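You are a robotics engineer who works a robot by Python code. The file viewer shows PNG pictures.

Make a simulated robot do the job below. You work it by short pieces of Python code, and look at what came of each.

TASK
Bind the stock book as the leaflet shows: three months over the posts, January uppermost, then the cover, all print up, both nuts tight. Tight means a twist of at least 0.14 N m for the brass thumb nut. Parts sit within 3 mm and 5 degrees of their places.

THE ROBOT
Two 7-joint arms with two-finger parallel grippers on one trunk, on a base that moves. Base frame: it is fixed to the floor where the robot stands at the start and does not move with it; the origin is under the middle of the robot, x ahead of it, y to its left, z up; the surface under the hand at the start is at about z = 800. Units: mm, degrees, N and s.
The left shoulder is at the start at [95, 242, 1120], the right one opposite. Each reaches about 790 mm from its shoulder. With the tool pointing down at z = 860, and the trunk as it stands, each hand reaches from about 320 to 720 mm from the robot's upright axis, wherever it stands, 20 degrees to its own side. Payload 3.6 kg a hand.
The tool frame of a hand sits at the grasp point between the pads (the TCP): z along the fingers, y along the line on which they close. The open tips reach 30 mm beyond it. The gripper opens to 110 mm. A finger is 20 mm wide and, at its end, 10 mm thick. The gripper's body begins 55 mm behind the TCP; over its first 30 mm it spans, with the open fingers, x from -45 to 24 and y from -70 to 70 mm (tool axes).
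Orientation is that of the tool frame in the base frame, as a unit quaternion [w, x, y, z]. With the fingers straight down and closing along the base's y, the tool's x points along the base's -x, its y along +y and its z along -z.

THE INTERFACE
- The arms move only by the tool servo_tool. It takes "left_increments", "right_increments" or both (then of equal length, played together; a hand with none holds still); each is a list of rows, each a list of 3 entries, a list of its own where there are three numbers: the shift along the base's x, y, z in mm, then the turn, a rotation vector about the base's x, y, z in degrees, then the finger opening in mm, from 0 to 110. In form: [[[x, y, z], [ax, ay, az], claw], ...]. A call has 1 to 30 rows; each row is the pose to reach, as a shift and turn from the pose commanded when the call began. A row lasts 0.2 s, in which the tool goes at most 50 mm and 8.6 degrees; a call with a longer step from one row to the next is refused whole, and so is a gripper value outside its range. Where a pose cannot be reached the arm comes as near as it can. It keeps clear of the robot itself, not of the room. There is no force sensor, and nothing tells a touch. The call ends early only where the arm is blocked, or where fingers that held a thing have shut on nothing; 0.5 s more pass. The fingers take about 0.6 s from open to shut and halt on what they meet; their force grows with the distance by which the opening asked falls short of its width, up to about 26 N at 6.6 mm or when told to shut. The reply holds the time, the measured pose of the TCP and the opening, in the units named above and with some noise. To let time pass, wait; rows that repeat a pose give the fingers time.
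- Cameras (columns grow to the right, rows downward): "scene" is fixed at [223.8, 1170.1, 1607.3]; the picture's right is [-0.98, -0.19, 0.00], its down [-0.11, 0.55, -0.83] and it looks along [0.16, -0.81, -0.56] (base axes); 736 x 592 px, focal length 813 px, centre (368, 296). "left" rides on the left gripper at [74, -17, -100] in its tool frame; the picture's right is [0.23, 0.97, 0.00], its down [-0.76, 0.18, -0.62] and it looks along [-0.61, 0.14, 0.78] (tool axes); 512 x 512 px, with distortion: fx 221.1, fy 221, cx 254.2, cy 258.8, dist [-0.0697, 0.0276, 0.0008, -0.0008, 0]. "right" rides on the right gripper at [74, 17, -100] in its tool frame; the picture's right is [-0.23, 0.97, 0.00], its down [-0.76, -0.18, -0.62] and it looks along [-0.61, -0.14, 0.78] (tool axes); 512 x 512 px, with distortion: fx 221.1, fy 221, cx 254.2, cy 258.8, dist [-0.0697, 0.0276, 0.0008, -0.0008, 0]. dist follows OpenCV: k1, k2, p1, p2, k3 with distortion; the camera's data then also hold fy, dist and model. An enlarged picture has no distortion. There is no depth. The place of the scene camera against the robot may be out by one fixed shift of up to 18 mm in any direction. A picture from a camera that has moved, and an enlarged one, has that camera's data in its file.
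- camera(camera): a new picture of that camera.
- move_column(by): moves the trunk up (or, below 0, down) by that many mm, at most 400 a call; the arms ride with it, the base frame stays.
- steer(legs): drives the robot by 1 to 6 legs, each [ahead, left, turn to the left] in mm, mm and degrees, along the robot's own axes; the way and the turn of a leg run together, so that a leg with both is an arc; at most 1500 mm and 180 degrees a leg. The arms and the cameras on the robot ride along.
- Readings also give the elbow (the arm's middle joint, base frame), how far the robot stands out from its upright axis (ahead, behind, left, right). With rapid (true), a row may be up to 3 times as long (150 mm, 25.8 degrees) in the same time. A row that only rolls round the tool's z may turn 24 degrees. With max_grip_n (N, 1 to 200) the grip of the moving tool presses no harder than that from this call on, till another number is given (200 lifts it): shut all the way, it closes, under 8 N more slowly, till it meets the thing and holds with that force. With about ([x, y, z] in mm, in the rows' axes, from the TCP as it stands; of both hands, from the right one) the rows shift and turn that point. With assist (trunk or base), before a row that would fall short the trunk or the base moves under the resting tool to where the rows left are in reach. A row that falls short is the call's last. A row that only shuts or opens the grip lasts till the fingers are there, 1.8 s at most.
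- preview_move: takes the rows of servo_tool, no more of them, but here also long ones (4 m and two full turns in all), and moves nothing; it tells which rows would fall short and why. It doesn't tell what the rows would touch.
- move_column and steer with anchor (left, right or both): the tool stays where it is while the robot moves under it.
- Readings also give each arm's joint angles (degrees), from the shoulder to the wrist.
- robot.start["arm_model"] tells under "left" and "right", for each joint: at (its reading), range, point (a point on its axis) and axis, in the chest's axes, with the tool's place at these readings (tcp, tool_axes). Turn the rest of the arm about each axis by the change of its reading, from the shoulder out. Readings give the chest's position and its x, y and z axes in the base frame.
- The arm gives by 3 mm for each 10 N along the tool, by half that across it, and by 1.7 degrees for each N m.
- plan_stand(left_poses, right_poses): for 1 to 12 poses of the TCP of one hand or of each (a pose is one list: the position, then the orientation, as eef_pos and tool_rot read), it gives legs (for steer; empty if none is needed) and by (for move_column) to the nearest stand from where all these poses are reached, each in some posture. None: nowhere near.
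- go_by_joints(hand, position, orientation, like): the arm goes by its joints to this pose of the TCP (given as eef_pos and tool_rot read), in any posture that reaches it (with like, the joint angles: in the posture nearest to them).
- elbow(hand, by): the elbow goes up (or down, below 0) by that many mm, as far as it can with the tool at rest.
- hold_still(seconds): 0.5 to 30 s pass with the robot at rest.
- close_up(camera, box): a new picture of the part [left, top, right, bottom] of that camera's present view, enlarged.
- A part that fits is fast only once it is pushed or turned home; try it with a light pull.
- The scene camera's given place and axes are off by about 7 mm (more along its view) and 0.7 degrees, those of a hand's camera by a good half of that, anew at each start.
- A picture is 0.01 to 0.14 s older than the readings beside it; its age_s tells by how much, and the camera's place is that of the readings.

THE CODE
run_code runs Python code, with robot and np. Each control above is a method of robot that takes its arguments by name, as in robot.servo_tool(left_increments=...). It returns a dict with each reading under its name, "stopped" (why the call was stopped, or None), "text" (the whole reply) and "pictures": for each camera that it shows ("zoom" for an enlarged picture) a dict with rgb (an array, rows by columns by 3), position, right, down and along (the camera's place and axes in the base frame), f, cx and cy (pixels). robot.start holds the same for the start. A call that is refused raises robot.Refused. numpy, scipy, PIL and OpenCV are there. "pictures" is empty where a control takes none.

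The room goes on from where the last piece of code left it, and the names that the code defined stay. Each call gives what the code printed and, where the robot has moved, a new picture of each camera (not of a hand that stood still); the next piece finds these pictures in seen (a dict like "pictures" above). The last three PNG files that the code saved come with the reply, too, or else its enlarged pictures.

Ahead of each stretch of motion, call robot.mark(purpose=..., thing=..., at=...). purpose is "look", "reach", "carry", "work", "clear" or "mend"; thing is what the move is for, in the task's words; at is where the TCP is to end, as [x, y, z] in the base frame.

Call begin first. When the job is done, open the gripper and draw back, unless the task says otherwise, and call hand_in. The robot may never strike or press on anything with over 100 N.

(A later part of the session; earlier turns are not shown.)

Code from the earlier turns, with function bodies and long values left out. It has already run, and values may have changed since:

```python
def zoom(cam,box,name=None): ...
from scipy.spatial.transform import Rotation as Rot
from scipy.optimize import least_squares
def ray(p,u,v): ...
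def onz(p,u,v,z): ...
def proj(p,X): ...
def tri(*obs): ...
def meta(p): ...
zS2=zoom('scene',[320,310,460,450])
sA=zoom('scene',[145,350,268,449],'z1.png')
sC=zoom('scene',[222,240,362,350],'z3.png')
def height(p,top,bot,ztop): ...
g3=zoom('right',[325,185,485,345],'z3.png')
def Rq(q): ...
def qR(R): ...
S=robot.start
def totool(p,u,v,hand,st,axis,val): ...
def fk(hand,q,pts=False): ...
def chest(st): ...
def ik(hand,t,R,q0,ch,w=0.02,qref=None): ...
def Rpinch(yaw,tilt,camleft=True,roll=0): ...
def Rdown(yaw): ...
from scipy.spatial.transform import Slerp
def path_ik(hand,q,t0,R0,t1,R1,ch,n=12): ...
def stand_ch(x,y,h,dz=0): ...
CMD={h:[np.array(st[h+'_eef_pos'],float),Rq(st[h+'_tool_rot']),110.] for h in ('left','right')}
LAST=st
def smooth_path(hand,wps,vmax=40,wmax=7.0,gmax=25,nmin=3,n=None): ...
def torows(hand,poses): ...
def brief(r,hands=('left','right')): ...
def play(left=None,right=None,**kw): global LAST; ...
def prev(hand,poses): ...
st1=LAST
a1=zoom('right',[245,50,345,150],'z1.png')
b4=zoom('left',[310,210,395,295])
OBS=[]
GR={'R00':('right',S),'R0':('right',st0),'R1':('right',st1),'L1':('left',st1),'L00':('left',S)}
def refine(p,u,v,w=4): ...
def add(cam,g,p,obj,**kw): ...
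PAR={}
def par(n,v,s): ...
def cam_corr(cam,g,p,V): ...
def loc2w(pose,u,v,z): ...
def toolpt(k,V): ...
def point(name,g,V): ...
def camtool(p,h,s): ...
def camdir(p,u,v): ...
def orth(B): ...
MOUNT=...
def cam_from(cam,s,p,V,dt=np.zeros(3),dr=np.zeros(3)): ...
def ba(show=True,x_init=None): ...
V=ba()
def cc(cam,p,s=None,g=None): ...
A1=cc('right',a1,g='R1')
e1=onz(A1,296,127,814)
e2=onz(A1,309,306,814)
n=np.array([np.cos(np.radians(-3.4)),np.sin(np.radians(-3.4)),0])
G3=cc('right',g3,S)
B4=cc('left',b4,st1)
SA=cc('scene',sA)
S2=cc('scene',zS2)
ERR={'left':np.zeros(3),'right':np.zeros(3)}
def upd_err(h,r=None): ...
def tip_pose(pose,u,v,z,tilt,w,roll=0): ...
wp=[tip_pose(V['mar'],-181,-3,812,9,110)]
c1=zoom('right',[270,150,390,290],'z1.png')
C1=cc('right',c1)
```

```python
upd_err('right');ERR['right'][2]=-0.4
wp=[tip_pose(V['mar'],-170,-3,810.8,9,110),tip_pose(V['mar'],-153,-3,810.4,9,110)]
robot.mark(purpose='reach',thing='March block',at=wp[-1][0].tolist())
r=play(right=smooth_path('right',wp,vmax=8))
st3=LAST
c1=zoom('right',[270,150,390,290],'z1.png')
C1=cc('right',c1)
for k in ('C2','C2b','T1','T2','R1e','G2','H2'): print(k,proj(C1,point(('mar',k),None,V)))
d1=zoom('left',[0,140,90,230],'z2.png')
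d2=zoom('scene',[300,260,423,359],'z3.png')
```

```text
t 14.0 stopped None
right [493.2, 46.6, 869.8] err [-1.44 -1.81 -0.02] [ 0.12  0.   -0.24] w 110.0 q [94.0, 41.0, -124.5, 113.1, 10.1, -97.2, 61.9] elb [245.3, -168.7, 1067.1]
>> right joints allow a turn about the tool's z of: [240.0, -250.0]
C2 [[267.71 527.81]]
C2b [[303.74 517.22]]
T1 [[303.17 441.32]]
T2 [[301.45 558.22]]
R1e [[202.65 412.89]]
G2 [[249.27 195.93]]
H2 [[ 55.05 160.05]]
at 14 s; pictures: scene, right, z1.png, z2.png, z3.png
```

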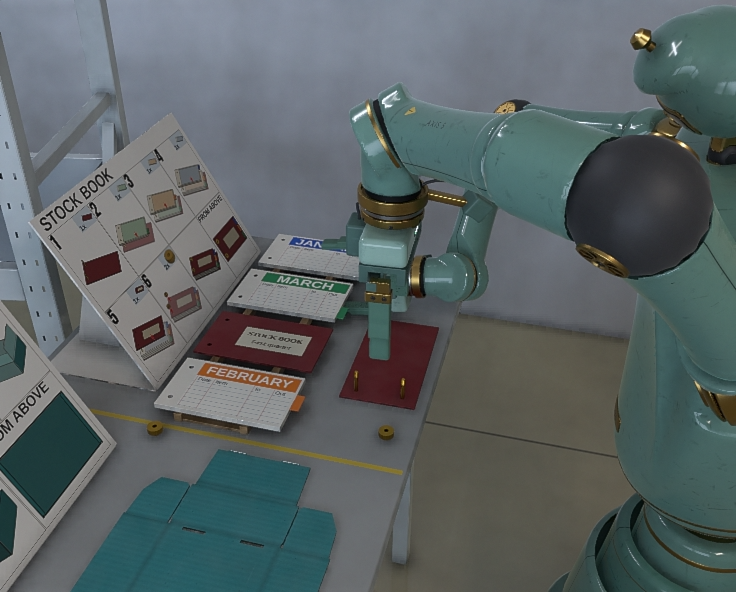

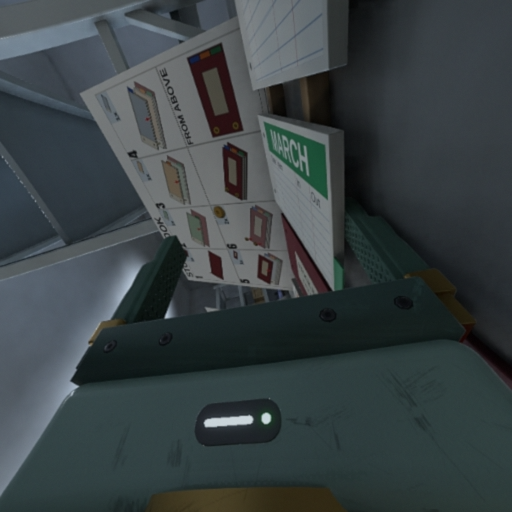

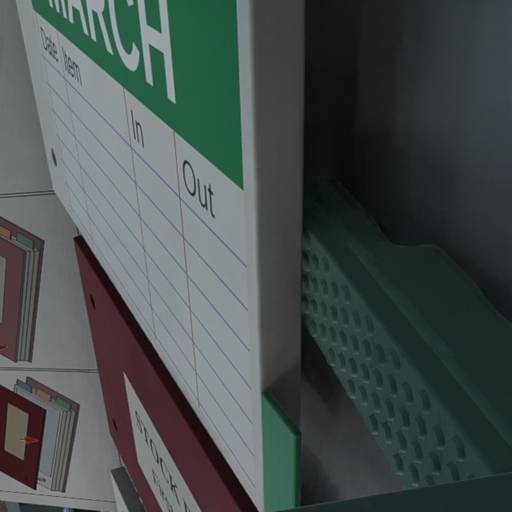

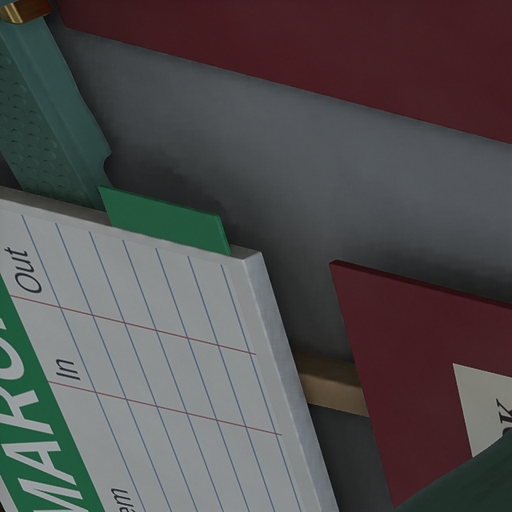

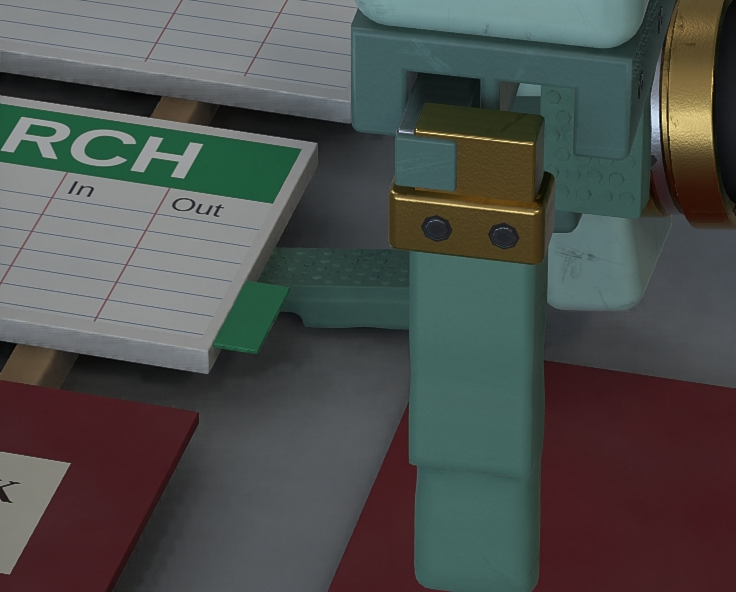

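```python
def scoop(pose,utip,th=8,phi=15):
    """close the jaws while the block's end swings up about the far rail"""
    p0,R0,w0=CMD['right'];rr=-16.3-utip
    p1,R1,_=tip_pose(pose,-16.3-rr*np.cos(np.radians(phi)),VOFF,814+rr*np.sin(np.radians(phi)),phi,th)
    ws=[102,90,76,62,48,36,26,18,th+5];ss=[0,0,0.08,0.25,0.45,0.65,0.83,0.95,1]
    sl=Slerp([0,1],Rot.from_matrix([R0,R1]))
    ps=[(p0+(p1-p0)*s,sl(s).as_matrix(),w) for w,s in zip(ws,ss)]
    return ps+[(p1,R1,0)]
VOFF=-3
ERR['right']=np.array([0,-1.8,-0.4])
ps=scoop(V['mar'],-154.5)
print(CMD['right'][0],ps[-1][0])
robot.mark(purpose='reach',thing='March block',at=ps[-1][0].tolist())
r=play(right=ps)
c1=zoom('right',[180,80,340,320],'z1.png')
d2=zoom('scene',[222,230,372,350],'z3.png')
```

```text
[494.64  48.41 869.82] [491.4   48.49 861.8 ]
t 16.6 stopped None
right [491.7, 47.2, 862.5] err [ 0.3  -1.29  0.7 ] [ 0.06  0.24 -0.14] w 7.3 q [95.2, 41.7, -124.0, 114.2, 14.4, -92.4, 57.7] elb [245.7, -172.4, 1072.1]
>> right joints allow a turn about the tool's z of: [240.0, -250.0]
at 17 s; pictures: scene, right, z1.png, z3.png
```

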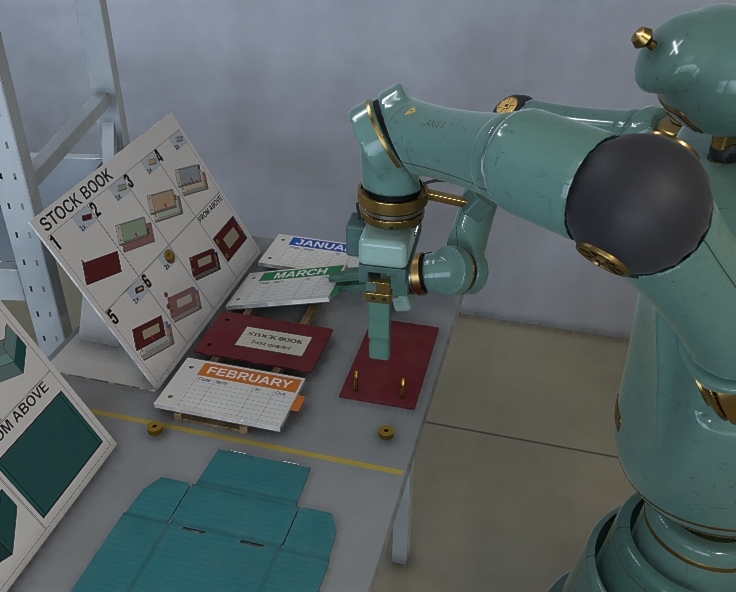

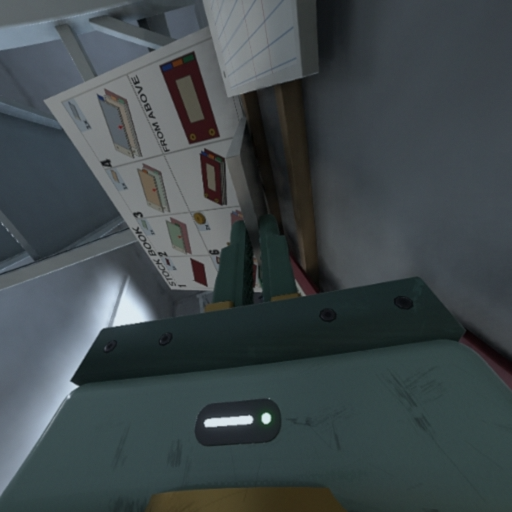

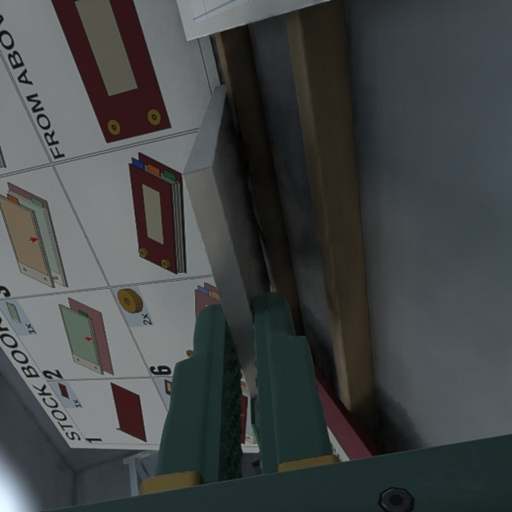

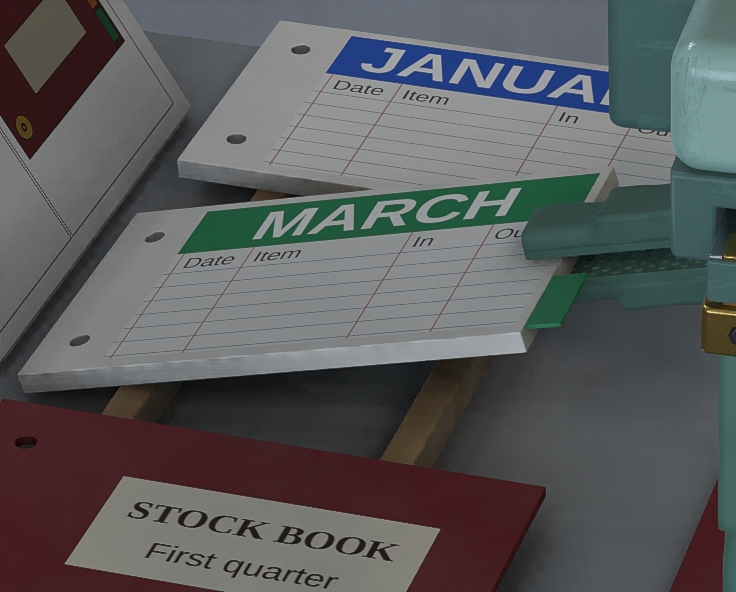

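```python
robot.mark(purpose='carry',thing='March block',at=[390,68,880])
r=play(right=smooth_path('right',[([482,49,890],Rpinch(-3.4,7,False),0)],vmax=12,wmax=3))
st4=LAST
d2=zoom('scene',[222,210,372,330],'z1.png')
d1=zoom('left',[0,150,110,280],'z2.png')
c1=zoom('right',[180,80,340,320],'z3.png')
```

```text
t 18.0 stopped None
right [481.1, 49.4, 891.4] err [-0.9  0.4  1.4] [-0.14  0.17  0.02] w 7.3 q [93.1, 43.4, -121.8, 117.3, 9.4, -100.2, 59.8] elb [235.7, -180.5, 1068.1]
>> right joints allow a turn about the tool's z of: [240.0, -250.0]
at 18 s; pictures: scene, right, z1.png, z2.png, z3.png
```

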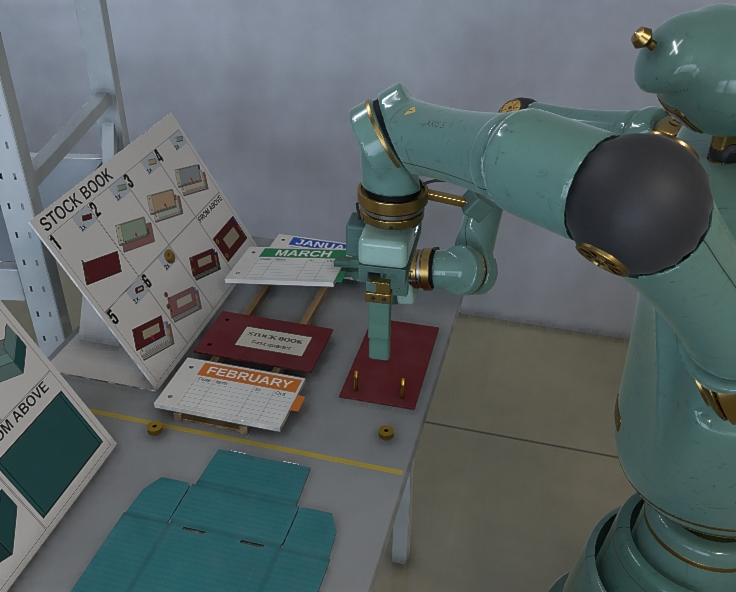

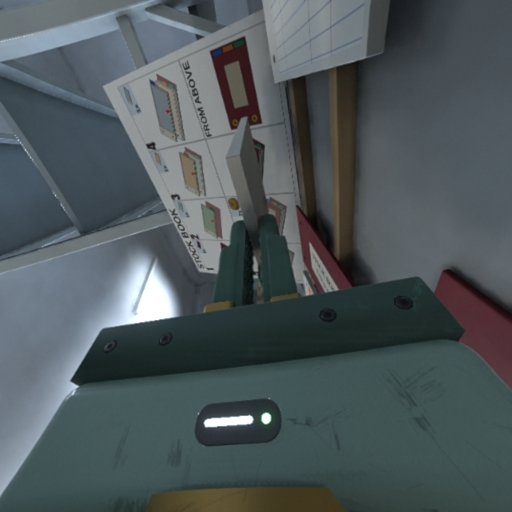

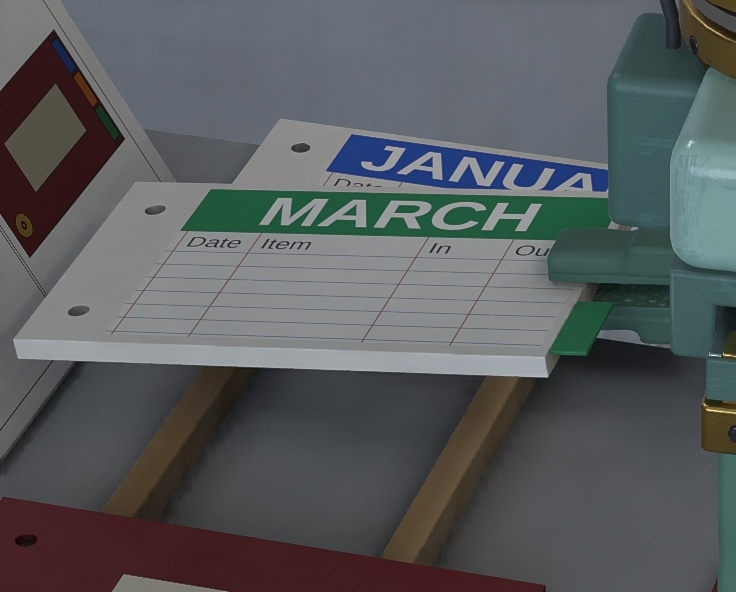

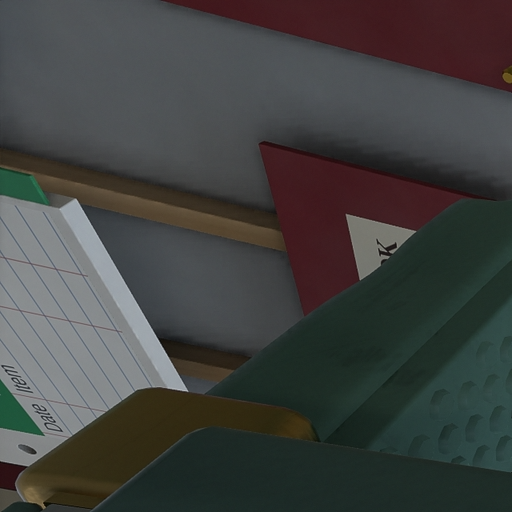

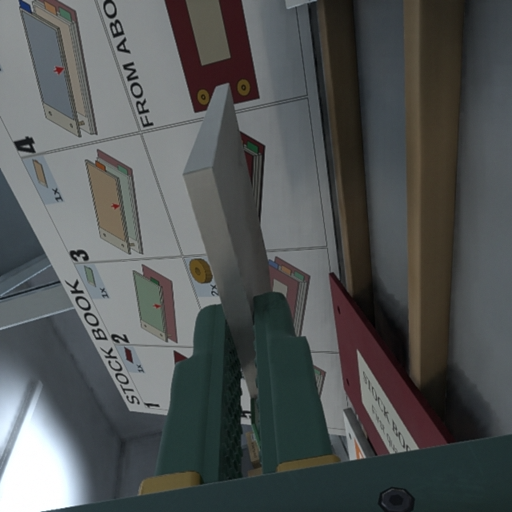

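```python
def local(o,k):
    W=dict(V);W[o]=np.zeros(3);p=point((o,k),None,W);p[2]-=V['zc'][0] if o=='cov' else V['zt'][0];return p
def fitpose(o,views,t0,R0):
    def f(x):
        R=Rot.from_rotvec(np.radians(x[3:])).as_matrix()@R0;res=[]
        for cam,d in views:
            for k,uv in d.items(): res.append((proj(cam,x[:3]+R@local(o,k))[0]-uv)/(2.0 if k[0] in 'CT' else 1))
        return np.concatenate(res)
    r=least_squares(f,np.r_[t0,0,0,0]);R=Rot.from_rotvec(np.radians(r.x[3:])).as_matrix()@R0
    print('fit',r.x[:3],'ypr',Rot.from_matrix(R).as_euler('ZYX',degrees=True),'rms',np.sqrt((r.fun**2).mean()).round(2),'max',np.abs(r.fun).max().round(1),'sd',np.sqrt(np.diag(np.linalg.inv(r.jac.T@r.jac))))
    return r.x[:3],R
def Rypr(y,p,r=0): return Rot.from_euler('ZYX',[y,p,r],degrees=True).as_matrix()
def inhand(t,R,s=None):
    s=s or LAST;Rt=Rq(s['right_tool_rot']);return Rt.T@(t-np.array(s['right_eef_pos'])),Rt.T@R
tp,Rp=fitpose('mar',[(cc('scene',d2),dict(H1=(155,210),H2=(78.5,311),G3=(212,189),G4=(180,231),R1e=(450,346),R2e=(362,343),R3e=(189,336),R4e=(112,334),C3=(135,182),C4=(14,338),C2=(547,357),T1=(613,303),T2=(586,354))),
  (cc('left',d1),dict(R1e=(87,275),R2e=(123,332),H1=(28,449),G4=(45,435),C2=(60,208))),
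  (cc('right',c1),dict(C1=(184,174),C1b=(212,167),C3=(220,86)))],[669,39,870],Rypr(-3.4,7))
HT,HR=inhand(tp,Rp);print(HT,HR)
def hand_for(t,R):
    Rt=R@HR.T;return np.array(t)-Rt@HT,Rt
BR=V['brd'].copy()
p1,R1=hand_for([BR[0],BR[1],856],Rypr(BR[2],6))
print(p1)
pm=np.array([435,52,896]);Rm=Slerp([0,1],Rot.from_matrix([CMD['right'][1],R1]))(0.55).as_matrix()
ps=smooth_path('right',[(pm,Rm,0),(p1,R1,0)],wmax=5)
prev('right',ps)
for p,R,g in ps[::3]:
    cs=np.array([p+R@(HT+HR@local('mar',k)) for k in ('C3b','C4b')]);print(p,cs.ravel())
```

```text
fit [671.55  40.26 870.35] ypr [-3.5   7.59 -0.02] rms 0.74 max 1.9 sd [0.14 0.31 0.25 0.14 0.1  0.08]
[ -2.15  -2.91 191.79] [[ 0.   -1.    0.  ]
 [ 0.01 -0.   -1.  ]
 [ 1.    0.    0.01]]
[392.4   63.35 871.74]
25 every row is in reach
[481.66  49.   890.14] [683.78 -14.37 859.71 689.77  95.09 859.98]
[476.47  49.06 891.97] [684.02   6.57 861.77 678.86 116.07 862.16]
[464.97  49.51 894.54] [676.87  53.4  864.95 647.95 159.14 865.54]
[451.24  50.48 895.78] [655.45 107.63 867.02 600.86 202.69 867.72]
[437.1   51.79 896.  ] [620.45 158.56 868.16 543.71 236.83 868.85]
[422.49  54.13 893.05] [573.19 203.67 866.15 479.22 260.12 866.72]
[407.38  58.33 883.83] [515.78 241.   857.84 410.65 272.04 858.16]
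[396.18  62.05 874.91] [469.58 261.45 849.52 360.55 272.84 849.61]
[392.4   63.35 871.74] [453.52 266.88 846.54 344.   271.6  846.54]
at 18 s; pictures: scene
```

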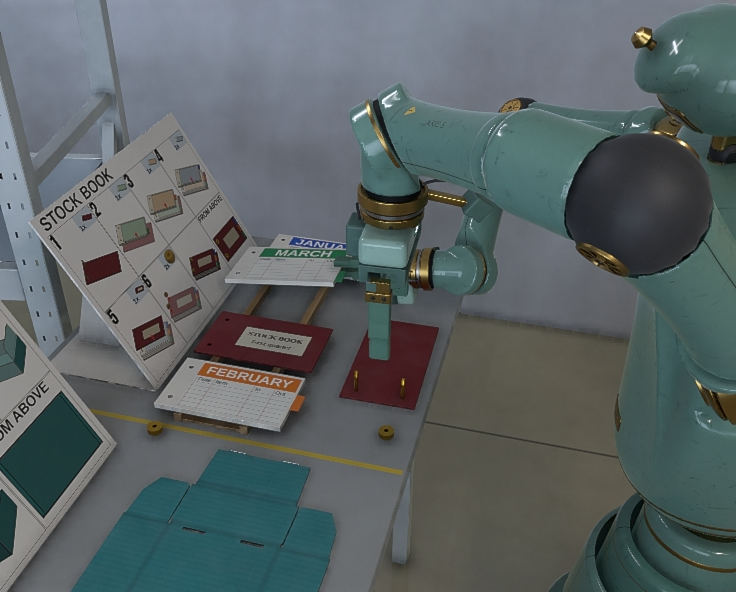

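```python
p1,R1=hand_for([BR[0],BR[1],854],Rypr(BR[2],7))
pm=np.array([435,52,896]);Rm=Slerp([0,1],Rot.from_matrix([CMD['right'][1],R1]))(0.55).as_matrix()
ps=smooth_path('right',[(pm,Rm,0),(p1,R1,0)],wmax=5)
robot.mark(purpose='carry',thing='March block',at=p1.tolist())
r=play(right=ps)
def held(s=None):
    s=s or LAST;Rt=Rq(s['right_tool_rot']);return np.array(s['right_eef_pos'])+Rt@HT,Rt@HR
def look_board(o):
    global d1,d2,c1
    d2=zoom('scene',[320,310,443,409],'z1.png')
    d1=zoom('left',[65,95,155,185],'z2.png')
    c1=zoom('right',[215,100,300,185],'z3.png')
    t,R=held()
    for nm,cam in (('scene',cc('scene',d2)),('left',cc('left',d1)),('right',cc('right',c1))):
        print(nm,{k:proj(cam,t+R@local(o,k))[0].round(0).tolist() for k in ('H1','H2','C3','C4')},{k:proj(cam,point(('brd',k),None,dict(V,brd=BR)))[0].round(0).tolist() for k in ('P1','P2','Bnp','Bfp')})
look_board('mar')
```

```text
t 23.2 stopped None
right [391.5, 63.4, 873.0] err [-0.91 -0.25 -0.07] [ 0.09 -0.09 -0.16] w 7.3 q [101.3, 53.6, -134.1, 89.1, -136.5, -69.1, 149.5] elb [199.1, -222.3, 1098.1]
>> right joints allow a turn about the tool's z of: [20.0, -340.0]
scene {'H1': [219.0, 321.0], 'H2': [501.0, 366.0], 'C3': [123.0, 353.0], 'C4': [568.0, 426.0]} {'P1': [497.0, 414.0], 'P2': [217.0, 369.0], 'Bnp': [565.0, 591.0], 'Bfp': [115.0, 515.0]}
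left {'H1': [294.0, 429.0], 'H2': [264.0, 145.0], 'C3': [361.0, 508.0], 'C4': [328.0, 72.0]} {'P1': [295.0, 141.0], 'P2': [321.0, 415.0], 'Bnp': [422.0, 57.0], 'Bfp': [438.0, 464.0]}
right {'H1': [184.0, 229.0], 'H2': [260.0, 550.0], 'C3': [162.0, 110.0], 'C4': [276.0, 599.0]} {'P1': [319.0, 532.0], 'P2': [254.0, 206.0], 'Bnp': [460.0, 549.0], 'Bfp': [391.0, 27.0]}
at 23 s; pictures: scene, right, z1.png, z2.png, z3.png
```

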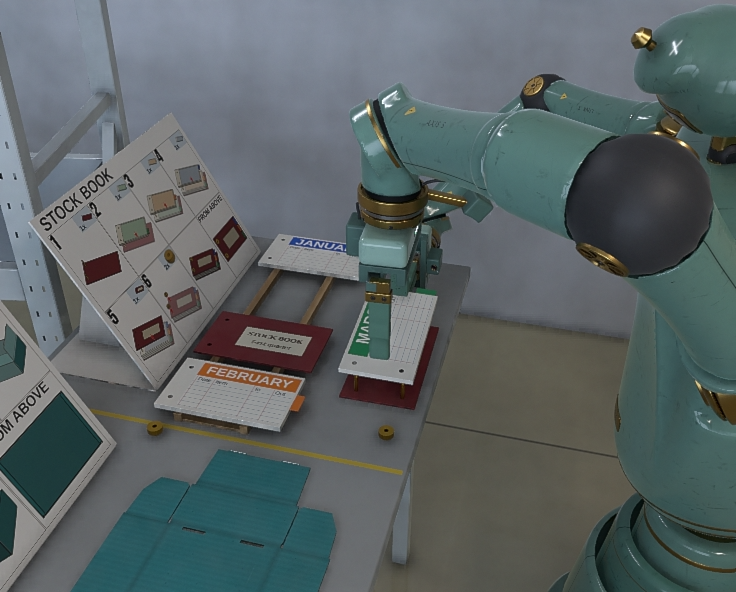

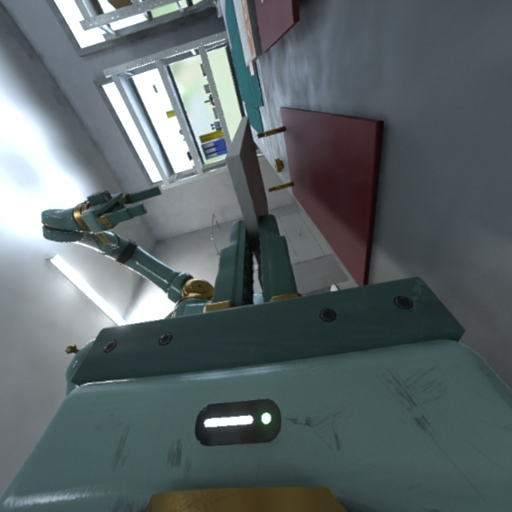

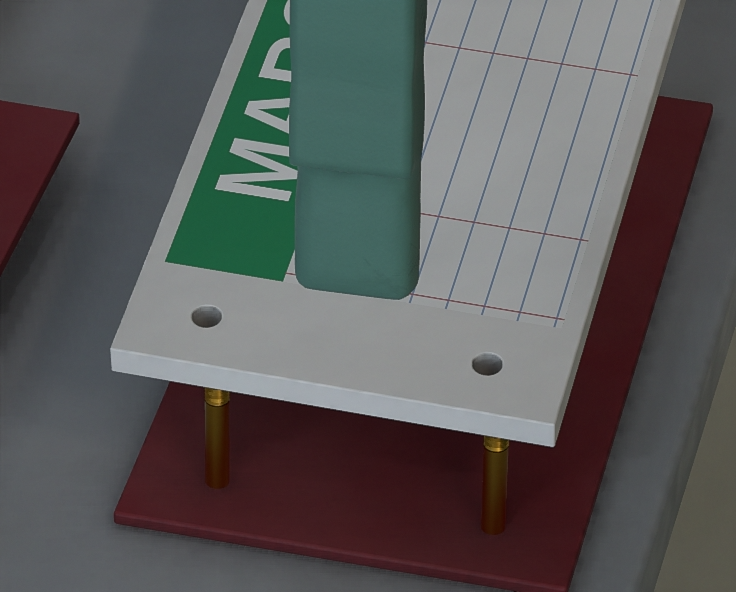

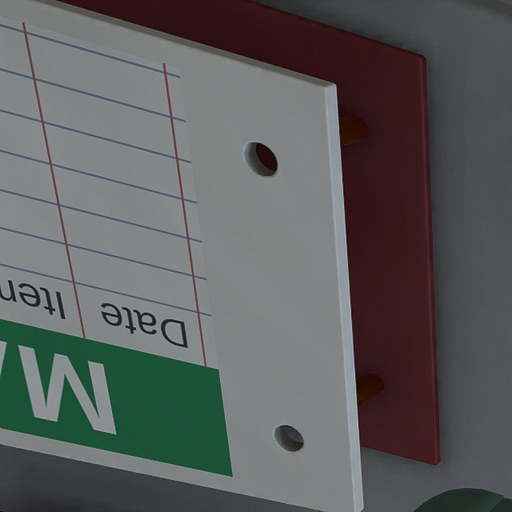

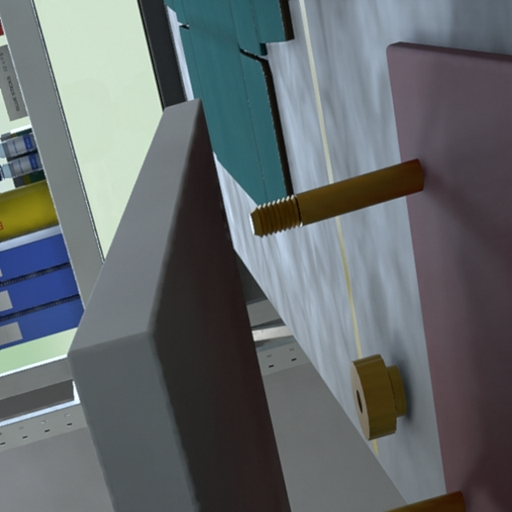

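```python
st5=LAST;pic5=(d2,d1,c1)
tp,Rp=fitpose('mar',[(cc('scene',d2),dict(H1=(206.5,316),H2=(487,364),G3=(165,262),G4=(284,281),R2e=(638,75),R3e=(588,241),R4e=(564,320),C3=(111,348),C4=(555,423))),
  (cc('left',d1),dict(H1=(289,438),H2=(260.5,159),G3=(232,476),G4=(218,369),R4e=(164,64),R3e=(23,23),C4=(324,86)))],*held())
print(held()[0],BR)
c2=zoom('right',[215,120,300,205],'z3.png')
C=cc('right',c1)
print({k:proj(C,tp+Rp@local('mar',k))[0].round(0).tolist() for k in ('C3','C3b','C1','C1b')})
print(c1['position'],C['position'],camtool(c1,'right',LAST))
```

```text
fit [401.17 251.88 853.04] ypr [87.01  7.38 -0.23] rms 0.67 max 1.5 sd [0.1  0.2  0.25 0.22 0.2  0.13]
[397.76 254.2  854.23] [398.12 254.44  87.53]
{'C3': [164.0, 88.0], 'C3b': [201.0, 77.0], 'C1': [53.0, 328.0], 'C1b': [141.0, 304.0]}
[461.  -41.8 867.1] [463.85 -43.57 868.51] (array([  74.  ,   17.67, -100.71]), [-0.227, 0.9739, -0.0], [-0.6083, -0.1417, 0.781])
at 23 s; pictures: z3.png
```

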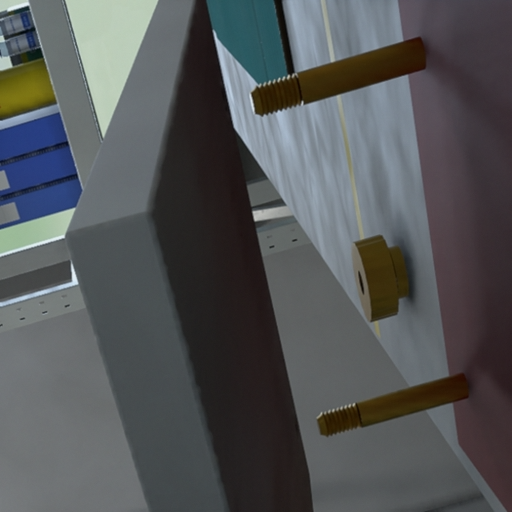

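```python
GR.update({'R5':('right',st5),'L5':('left',st5)})
for g in ('R5','L5'): par(g+'_t',[0,0,0],0.3);par(g+'_r',[0,0,0],0.06)
add('right','R5',c1,'brd',P2=(252.5,223),Bfp=(387,46))
add('right','R5',c2,'brd',P2=(252,102),P1=(318,423))
add('right','R5',c2,'pt',nut1=(362,282))
par('free5',np.r_[tp,87,7.4,0],10)
_point=point
def point(name,g,V_):
    o,k=name
    if o.startswith('free'):
        x=V_[o];W=dict(V_);W['mar']=np.zeros(3);l=_point(('mar',k),None,W);l[2]-=V_['zt'][0]
        return x[:3]+Rypr(*x[3:])@l
    return _point(name,g,V_)
add('scene',None,d2,'free5',H1=(206.5,316),H2=(487,364),G3=(165,262),G4=(284,281),R2e=(638,75),R3e=(588,241),R4e=(564,320),C3=(111,348),C4=(555,423))
add('left','L5',d1,'free5',H1=(289,438),H2=(260.5,159),G3=(232,476),G4=(218,369),R4e=(164,64),R3e=(23,23),C4=(324,86))
add('left','L5',d1,'brd',Bnp=(422,57),Bfp=(437,464))
add('right','R5',c1,'free5',C3=(163,108),C3b=(200,98),C1=(69,354),C1b=(155,332))
V0=V
SH=['scene_t','scene_r','left_t','left_r','right_t','right_r','brd','free5','zt','zb','zp','hs','fb','mar','feb','jan','cov','nut1','nut2']+[g+s for g in GR for s in ('_t','_r')]
V=ba(SH)
```

```text
scene_t [-6.82  8.35 16.93] +- [1.5  0.93 1.65]
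scene_r [ 0.51 -0.1  -0.38] +- [0.04 0.07 0.05]
left_t [1.52 6.05 8.32] +- [0.2  0.35 0.43]
left_r [0.29 0.28 0.25] +- [0.07 0.06 0.06]
right_t [-1.09 -0.18 -5.14] +- [0.2  0.36 0.44]
right_r [ 0.27 -0.09  0.73] +- [0.06 0.06 0.05]
R00_t [ 0.23 -0.09 -0.01] +- [0.3  0.28 0.29]
R00_r [-0.03 -0.05 -0.04] +- [0.05 0.06 0.06]
R0_t [-0.27 -0.15  0.44] +- [0.28 0.28 0.34]
R0_r [-0.04 -0.04  0.09] +- [0.05 0.05 0.06]
R1_t [ 0.02  0.89 -0.02] +- [0.28 0.41 0.25]
R1_r [ 0.08  0.08 -0.06] +- [0.06 0.05 0.06]
L1_t [ 0.19 -0.21 -0.02] +- [0.27 0.28 0.28]
L1_r [-0.   -0.02  0.01] +- [0.05 0.05 0.05]
L00_t [-0.14 -0.08  0.  ] +- [0.27 0.27 0.29]
L00_r [-0.02  0.03 -0.02] +- [0.05 0.05 0.06]
mar [667.79  38.65  -3.47] +- [0.51 0.46 0.08]
jan [659.44 -95.28  -3.55] +- [0.57 0.56 0.09]
feb [684.37 306.42  -3.46] +- [0.53 0.44 0.09]
cov [676.03 172.51  -3.49] +- [0.52 0.46 0.14]
brd [396.92 254.45  87.46] +- [0.27 0.27 0.1 ]
zt [822.29] +- [0.33]
zb [803.6] +- [0.45]
zp [840.19] +- [0.31]
hs [70.] +- [0.14]
nut1 [371.16 337.12 812.32] +- [0.35 0.41 0.41]
nut2 [688.66 394.38 812.12] +- [0.62 0.54 0.48]
fb [28.75] +- [0.5]
R5_t [ 0.34 -0.12 -0.03] +- [0.34 0.3  0.26]
R5_r [-0.02 -0.   -0.05] +- [0.06 0.06 0.06]
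L5_t [-0.03  0.09 -0.14] +- [0.26 0.28 0.29]
L5_r [ 0.04  0.   -0.02] +- [0.05 0.05 0.05]
free5 [399.91 252.38 854.02  86.94   6.95  -0.03] +- [0.29 0.47 0.46 0.1  0.12 0.22]
rms 0.5566242797365551
right R1 ('mar', 'R2e') [3.2  0.44]
scene None ('ltool', 'Fpm') [-5.85 -2.63]
right R5 ('brd', 'P1') [0.57 2.13]
at 23 s; pictures: none, as the robot has not moved
```

```python
BR=V['brd'].copy()
HT,HR=inhand(V['free5'][:3],Rypr(*V['free5'][3:]));print(HT)
def goal(t,R):
    """commanded pose that brings the held part to (t,R), allowing for the present following error"""
    p,Rt=hand_for(t,R);Rm=Rq(LAST['right_tool_rot'])
    return p-(np.array(LAST['right_eef_pos'])-CMD['right'][0]),Rt@Rm.T@CMD['right'][1]
p1,R1=goal([BR[0],BR[1]+0.7,849.5],Rypr(BR[2],7))
robot.mark(purpose='carry',thing='March block',at=p1.tolist())
r=play(right=smooth_path('right',[(p1,R1,0)],vmax=3))
print(held()[0])
look_board('mar')
```

```text
[  0.08  -2.49 190.1 ]
t 24.1 stopped None
right [391.0, 64.9, 869.0] err [-0.13 -1.47  0.27] [-0.18 -0.16 -0.1 ] w 7.3 q [100.9, 53.1, -134.2, 88.8, -136.6, -69.3, 149.3] elb [199.7, -220.4, 1096.5]
>> right joints allow a turn about the tool's z of: [20.0, -340.0]
[397.55 253.84 848.95]
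scene {'H1': [215.0, 338.0], 'H2': [496.0, 384.0], 'C3': [120.0, 371.0], 'C4': [564.0, 443.0]} {'P1': [497.0, 414.0], 'P2': [217.0, 368.0], 'Bnp': [565.0, 590.0], 'Bfp': [115.0, 514.0]}
left {'H1': [304.0, 425.0], 'H2': [275.0, 147.0], 'C3': [369.0, 504.0], 'C4': [338.0, 74.0]} {'P1': [295.0, 141.0], 'P2': [321.0, 415.0], 'Bnp': [422.0, 58.0], 'Bfp': [437.0, 464.0]}
right {'H1': [185.0, 224.0], 'H2': [260.0, 546.0], 'C3': [163.0, 104.0], 'C4': [276.0, 595.0]} {'P1': [296.0, 538.0], 'P2': [227.0, 215.0], 'Bnp': [437.0, 554.0], 'Bfp': [364.0, 35.0]}
at 24 s; pictures: scene, right, z1.png, z2.png, z3.png
```

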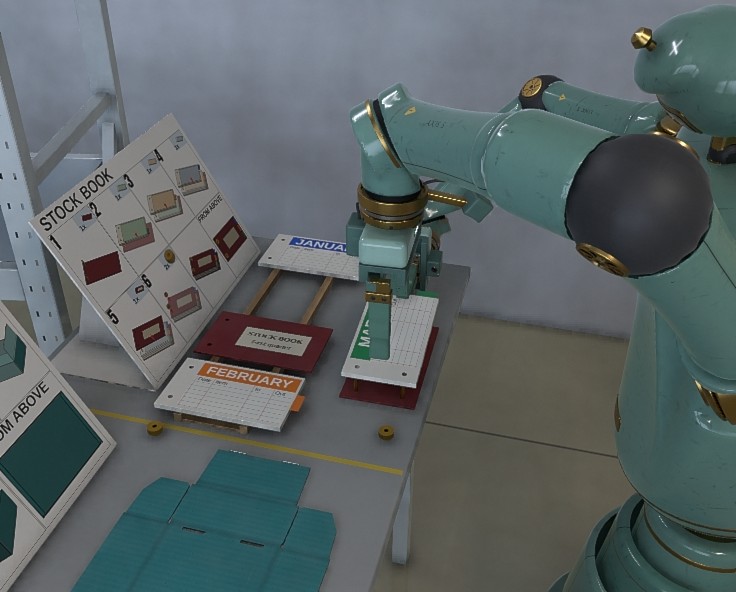

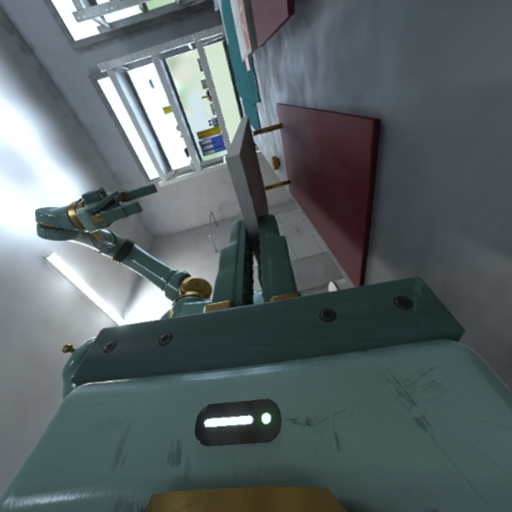

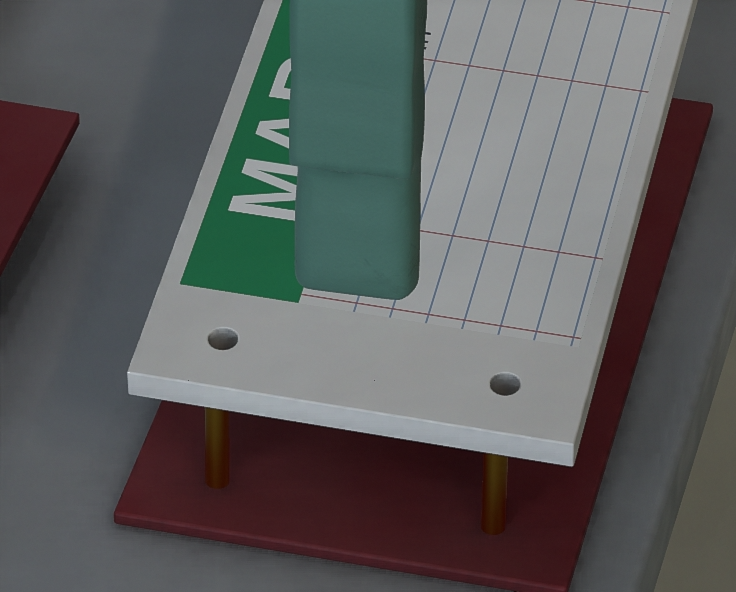

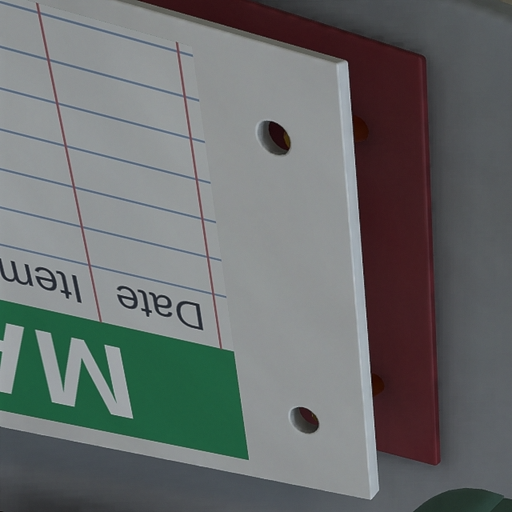

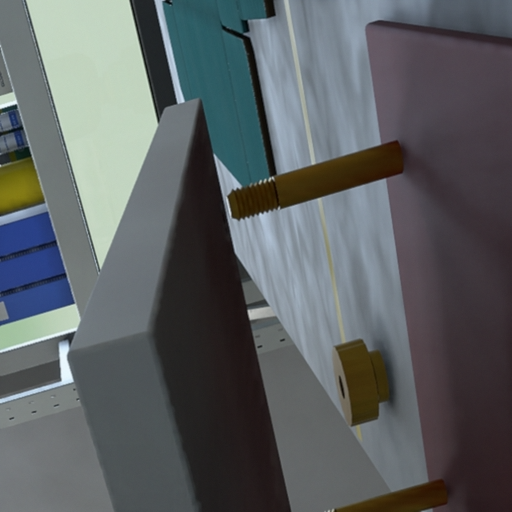

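```python
st6=LAST
tp,Rp=fitpose('mar',[(cc('scene',d2),dict(H1=(222.5,338.5),H2=(505,384),G3=(180,284),G4=(299,303),R1e=(670,12),R2e=(649,92),R3e=(603,259),R4e=(581,338),C3=(127,372),C4=(574,443))),
  (cc('left',d1,g='L5'),dict(H1=(304,419.5),H2=(274,137.5),G3=(249,460),G4=(234,351),R4e=(177,42),R3e=(37,3),C4=(336,64),C3=(370,499))),
  ],*held())
print(BR)
print('cmd',CMD['right'][0],Rot.from_matrix(CMD['right'][1]@HR).as_euler('ZYX',degrees=True),'read',Rot.from_matrix(held()[1]).as_euler('ZYX',degrees=True))
for k,kk in (('H1','P2'),('H2','P1')):
    print(k,tp+Rp@(local('mar',k)-[0,0,8])-point(('brd',kk),None,V))
print(camtool(c1,'right',LAST))
```

```text
fit [395.16 254.97 850.2 ] ypr [87.83  7.41 -0.15] rms 0.52 max 1.2 sd [0.1  0.19 0.25 0.16 0.19 0.1 ]
[396.92 254.45  87.46]
cmd [391.13  66.37 868.73] [87.63  7.09  0.08] read [87.51  7.27 -0.09]
H1 [-1.77 -0.28  2.17]
H2 [-1.79 -0.75  1.99]
(array([  74.34,   17.24, -100.11]), [-0.2273, 0.9738, 0.0008], [-0.6075, -0.1425, 0.7814])
at 24 s; pictures: none, as the robot has not moved
```

```python
def nudge(d,vmax=3,n=None,hand='right'):
    return play(**{hand:smooth_path(hand,[(CMD[hand][0]+np.array(d),CMD[hand][1],CMD[hand][2])],vmax=vmax,n=n)})
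r=nudge([1.5,0,-1.5],n=2)
look_board('mar')
```

```text
t 25.0 stopped None
right [392.3, 65.2, 867.9] err [-0.33 -1.17  0.67] [-0.18 -0.08 -0.03] w 7.3 q [100.5, 52.6, -134.0, 88.0, -136.3, -69.7, 149.4] elb [203.8, -217.2, 1095.5]
>> right joints allow a turn about the tool's z of: [20.0, -340.0]
scene {'H1': [211.0, 342.0], 'H2': [492.0, 387.0], 'C3': [116.0, 375.0], 'C4': [559.0, 447.0]} {'P1': [497.0, 414.0], 'P2': [217.0, 368.0], 'Bnp': [565.0, 590.0], 'Bfp': [115.0, 514.0]}
left {'H1': [308.0, 428.0], 'H2': [279.0, 151.0], 'C3': [373.0, 506.0], 'C4': [341.0, 79.0]} {'P1': [295.0, 141.0], 'P2': [321.0, 415.0], 'Bnp': [422.0, 58.0], 'Bfp': [437.0, 465.0]}
right {'H1': [185.0, 224.0], 'H2': [260.0, 546.0], 'C3': [163.0, 104.0], 'C4': [276.0, 595.0]} {'P1': [292.0, 543.0], 'P2': [223.0, 222.0], 'Bnp': [434.0, 559.0], 'Bfp': [359.0, 42.0]}
at 25 s; pictures: scene, z1.png, z2.png, z3.png
```

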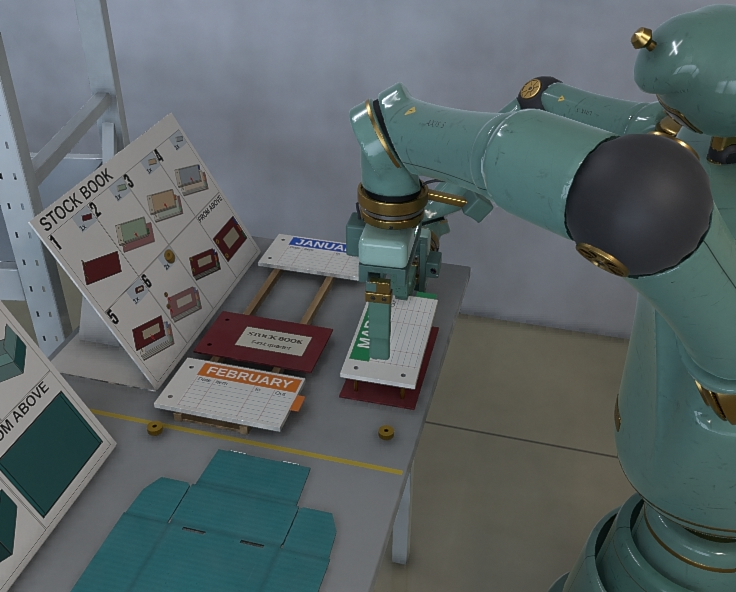

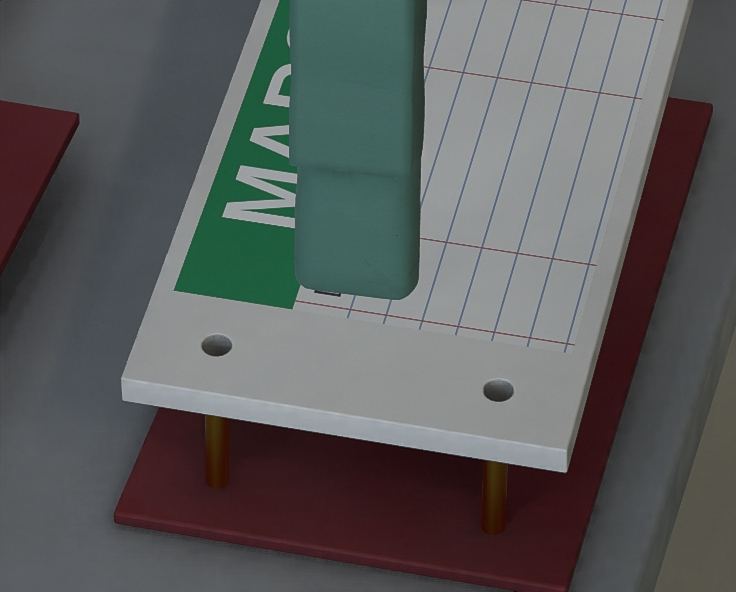

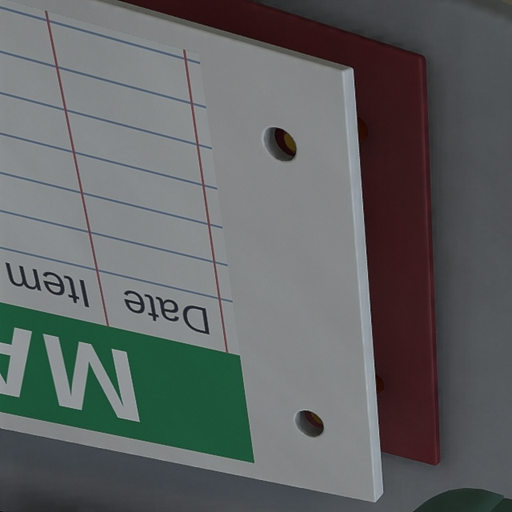

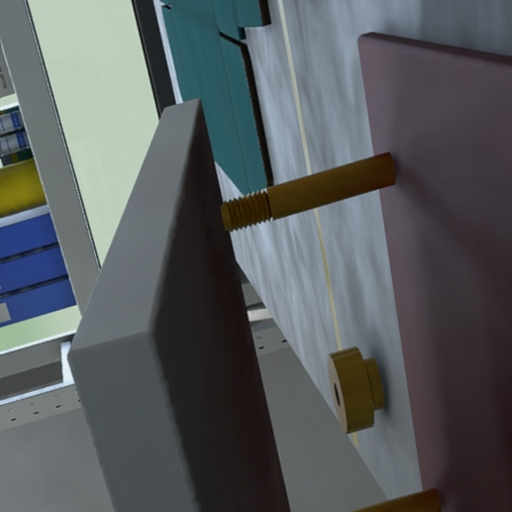

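```python
tp,Rp=fitpose('mar',[(cc('scene',d2),dict(H1=(216.5,345),H2=(498.5,390.5),G3=(174,290),G4=(293,309),R1e=(664,20),R2e=(642,99),R3e=(597,265),R4e=(575,345),C3=(121,378),C4=(567,449))),
  (cc('left',d1,g='L5'),dict(H1=(308.5,423),H2=(279.5,143.5),G3=(254,463),G4=(240,355),R4e=(184,50),R3e=(46,11),C4=(342,69),C3=(375,502)))],tp,Rp)
for k,kk in (('H1','P2'),('H2','P1')): print(k,tp+Rp@(local('mar',k)-[0,0,4])-point(('brd',kk),None,V))
def cmd_for(tp,Rp,t,R):
    """command that takes the part from its seen pose (tp,Rp) to (t,R)"""
    D=R@Rp.T;return np.array(t)+D@(CMD['right'][0]-tp),D@CMD['right'][1]
def onpost(ztop,tilt,th=8):
    R=Rypr(BR[2],tilt);return np.array([BR[0],BR[1],ztop-th/2])+R@np.array([0,0,th/2]),R
CAL_MAR=(CMD['right'][0].copy(),CMD['right'][1].copy(),tp.copy(),Rp.copy())
wp=[cmd_for(tp,Rp,*onpost(838,7.6))+(0,),cmd_for(tp,Rp,*onpost(825,10))+(0,)]
print([w[0] for w in wp],wp[-1][0]+wp[-1][1]@np.array([0,56,-55]))
robot.mark(purpose='carry',thing='March block',at=wp[-1][0].tolist())
r=play(right=smooth_path('right',wp,vmax=3,wmax=1))
look_board('mar')
```

```text
fit [396.63 255.14 848.17] ypr [87.87  7.21 -0.25] rms 0.54 max 1.2 sd [0.1  0.19 0.25 0.16 0.19 0.1 ]
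H1 [-0.29  0.45  4.17]
H2 [-0.31 -0.08  3.87]
[array([391.61,  66.38, 858.28]), array([391.66,  67.56, 853.13])] [389.03   4.2  806.88]
t 26.8 stopped None
right [391.2, 66.3, 853.9] err [-0.46 -1.26  0.77] [ 0.49  0.12 -0.19] w 7.3 q [100.1, 51.8, -134.9, 87.9, -137.3, -67.1, 148.2] elb [207.2, -216.4, 1092.5]
>> right joints allow a turn about the tool's z of: [30.0, -330.0]
scene {'H1': [209.0, 409.0], 'H2': [486.0, 454.0], 'C3': [115.0, 443.0], 'C4': [553.0, 516.0]} {'P1': [497.0, 414.0], 'P2': [217.0, 368.0], 'Bnp': [565.0, 590.0], 'Bfp': [115.0, 514.0]}
left {'H1': [342.0, 410.0], 'H2': [321.0, 147.0], 'C3': [402.0, 485.0], 'C4': [382.0, 79.0]} {'P1': [295.0, 142.0], 'P2': [321.0, 416.0], 'Bnp': [422.0, 59.0], 'Bfp': [437.0, 465.0]}
right {'H1': [185.0, 224.0], 'H2': [260.0, 546.0], 'C3': [163.0, 104.0], 'C4': [276.0, 595.0]} {'P1': [211.0, 571.0], 'P2': [125.0, 256.0], 'Bnp': [356.0, 583.0], 'Bfp': [255.0, 77.0]}
at 27 s; pictures: scene, right, z1.png, z2.png, z3.png
```

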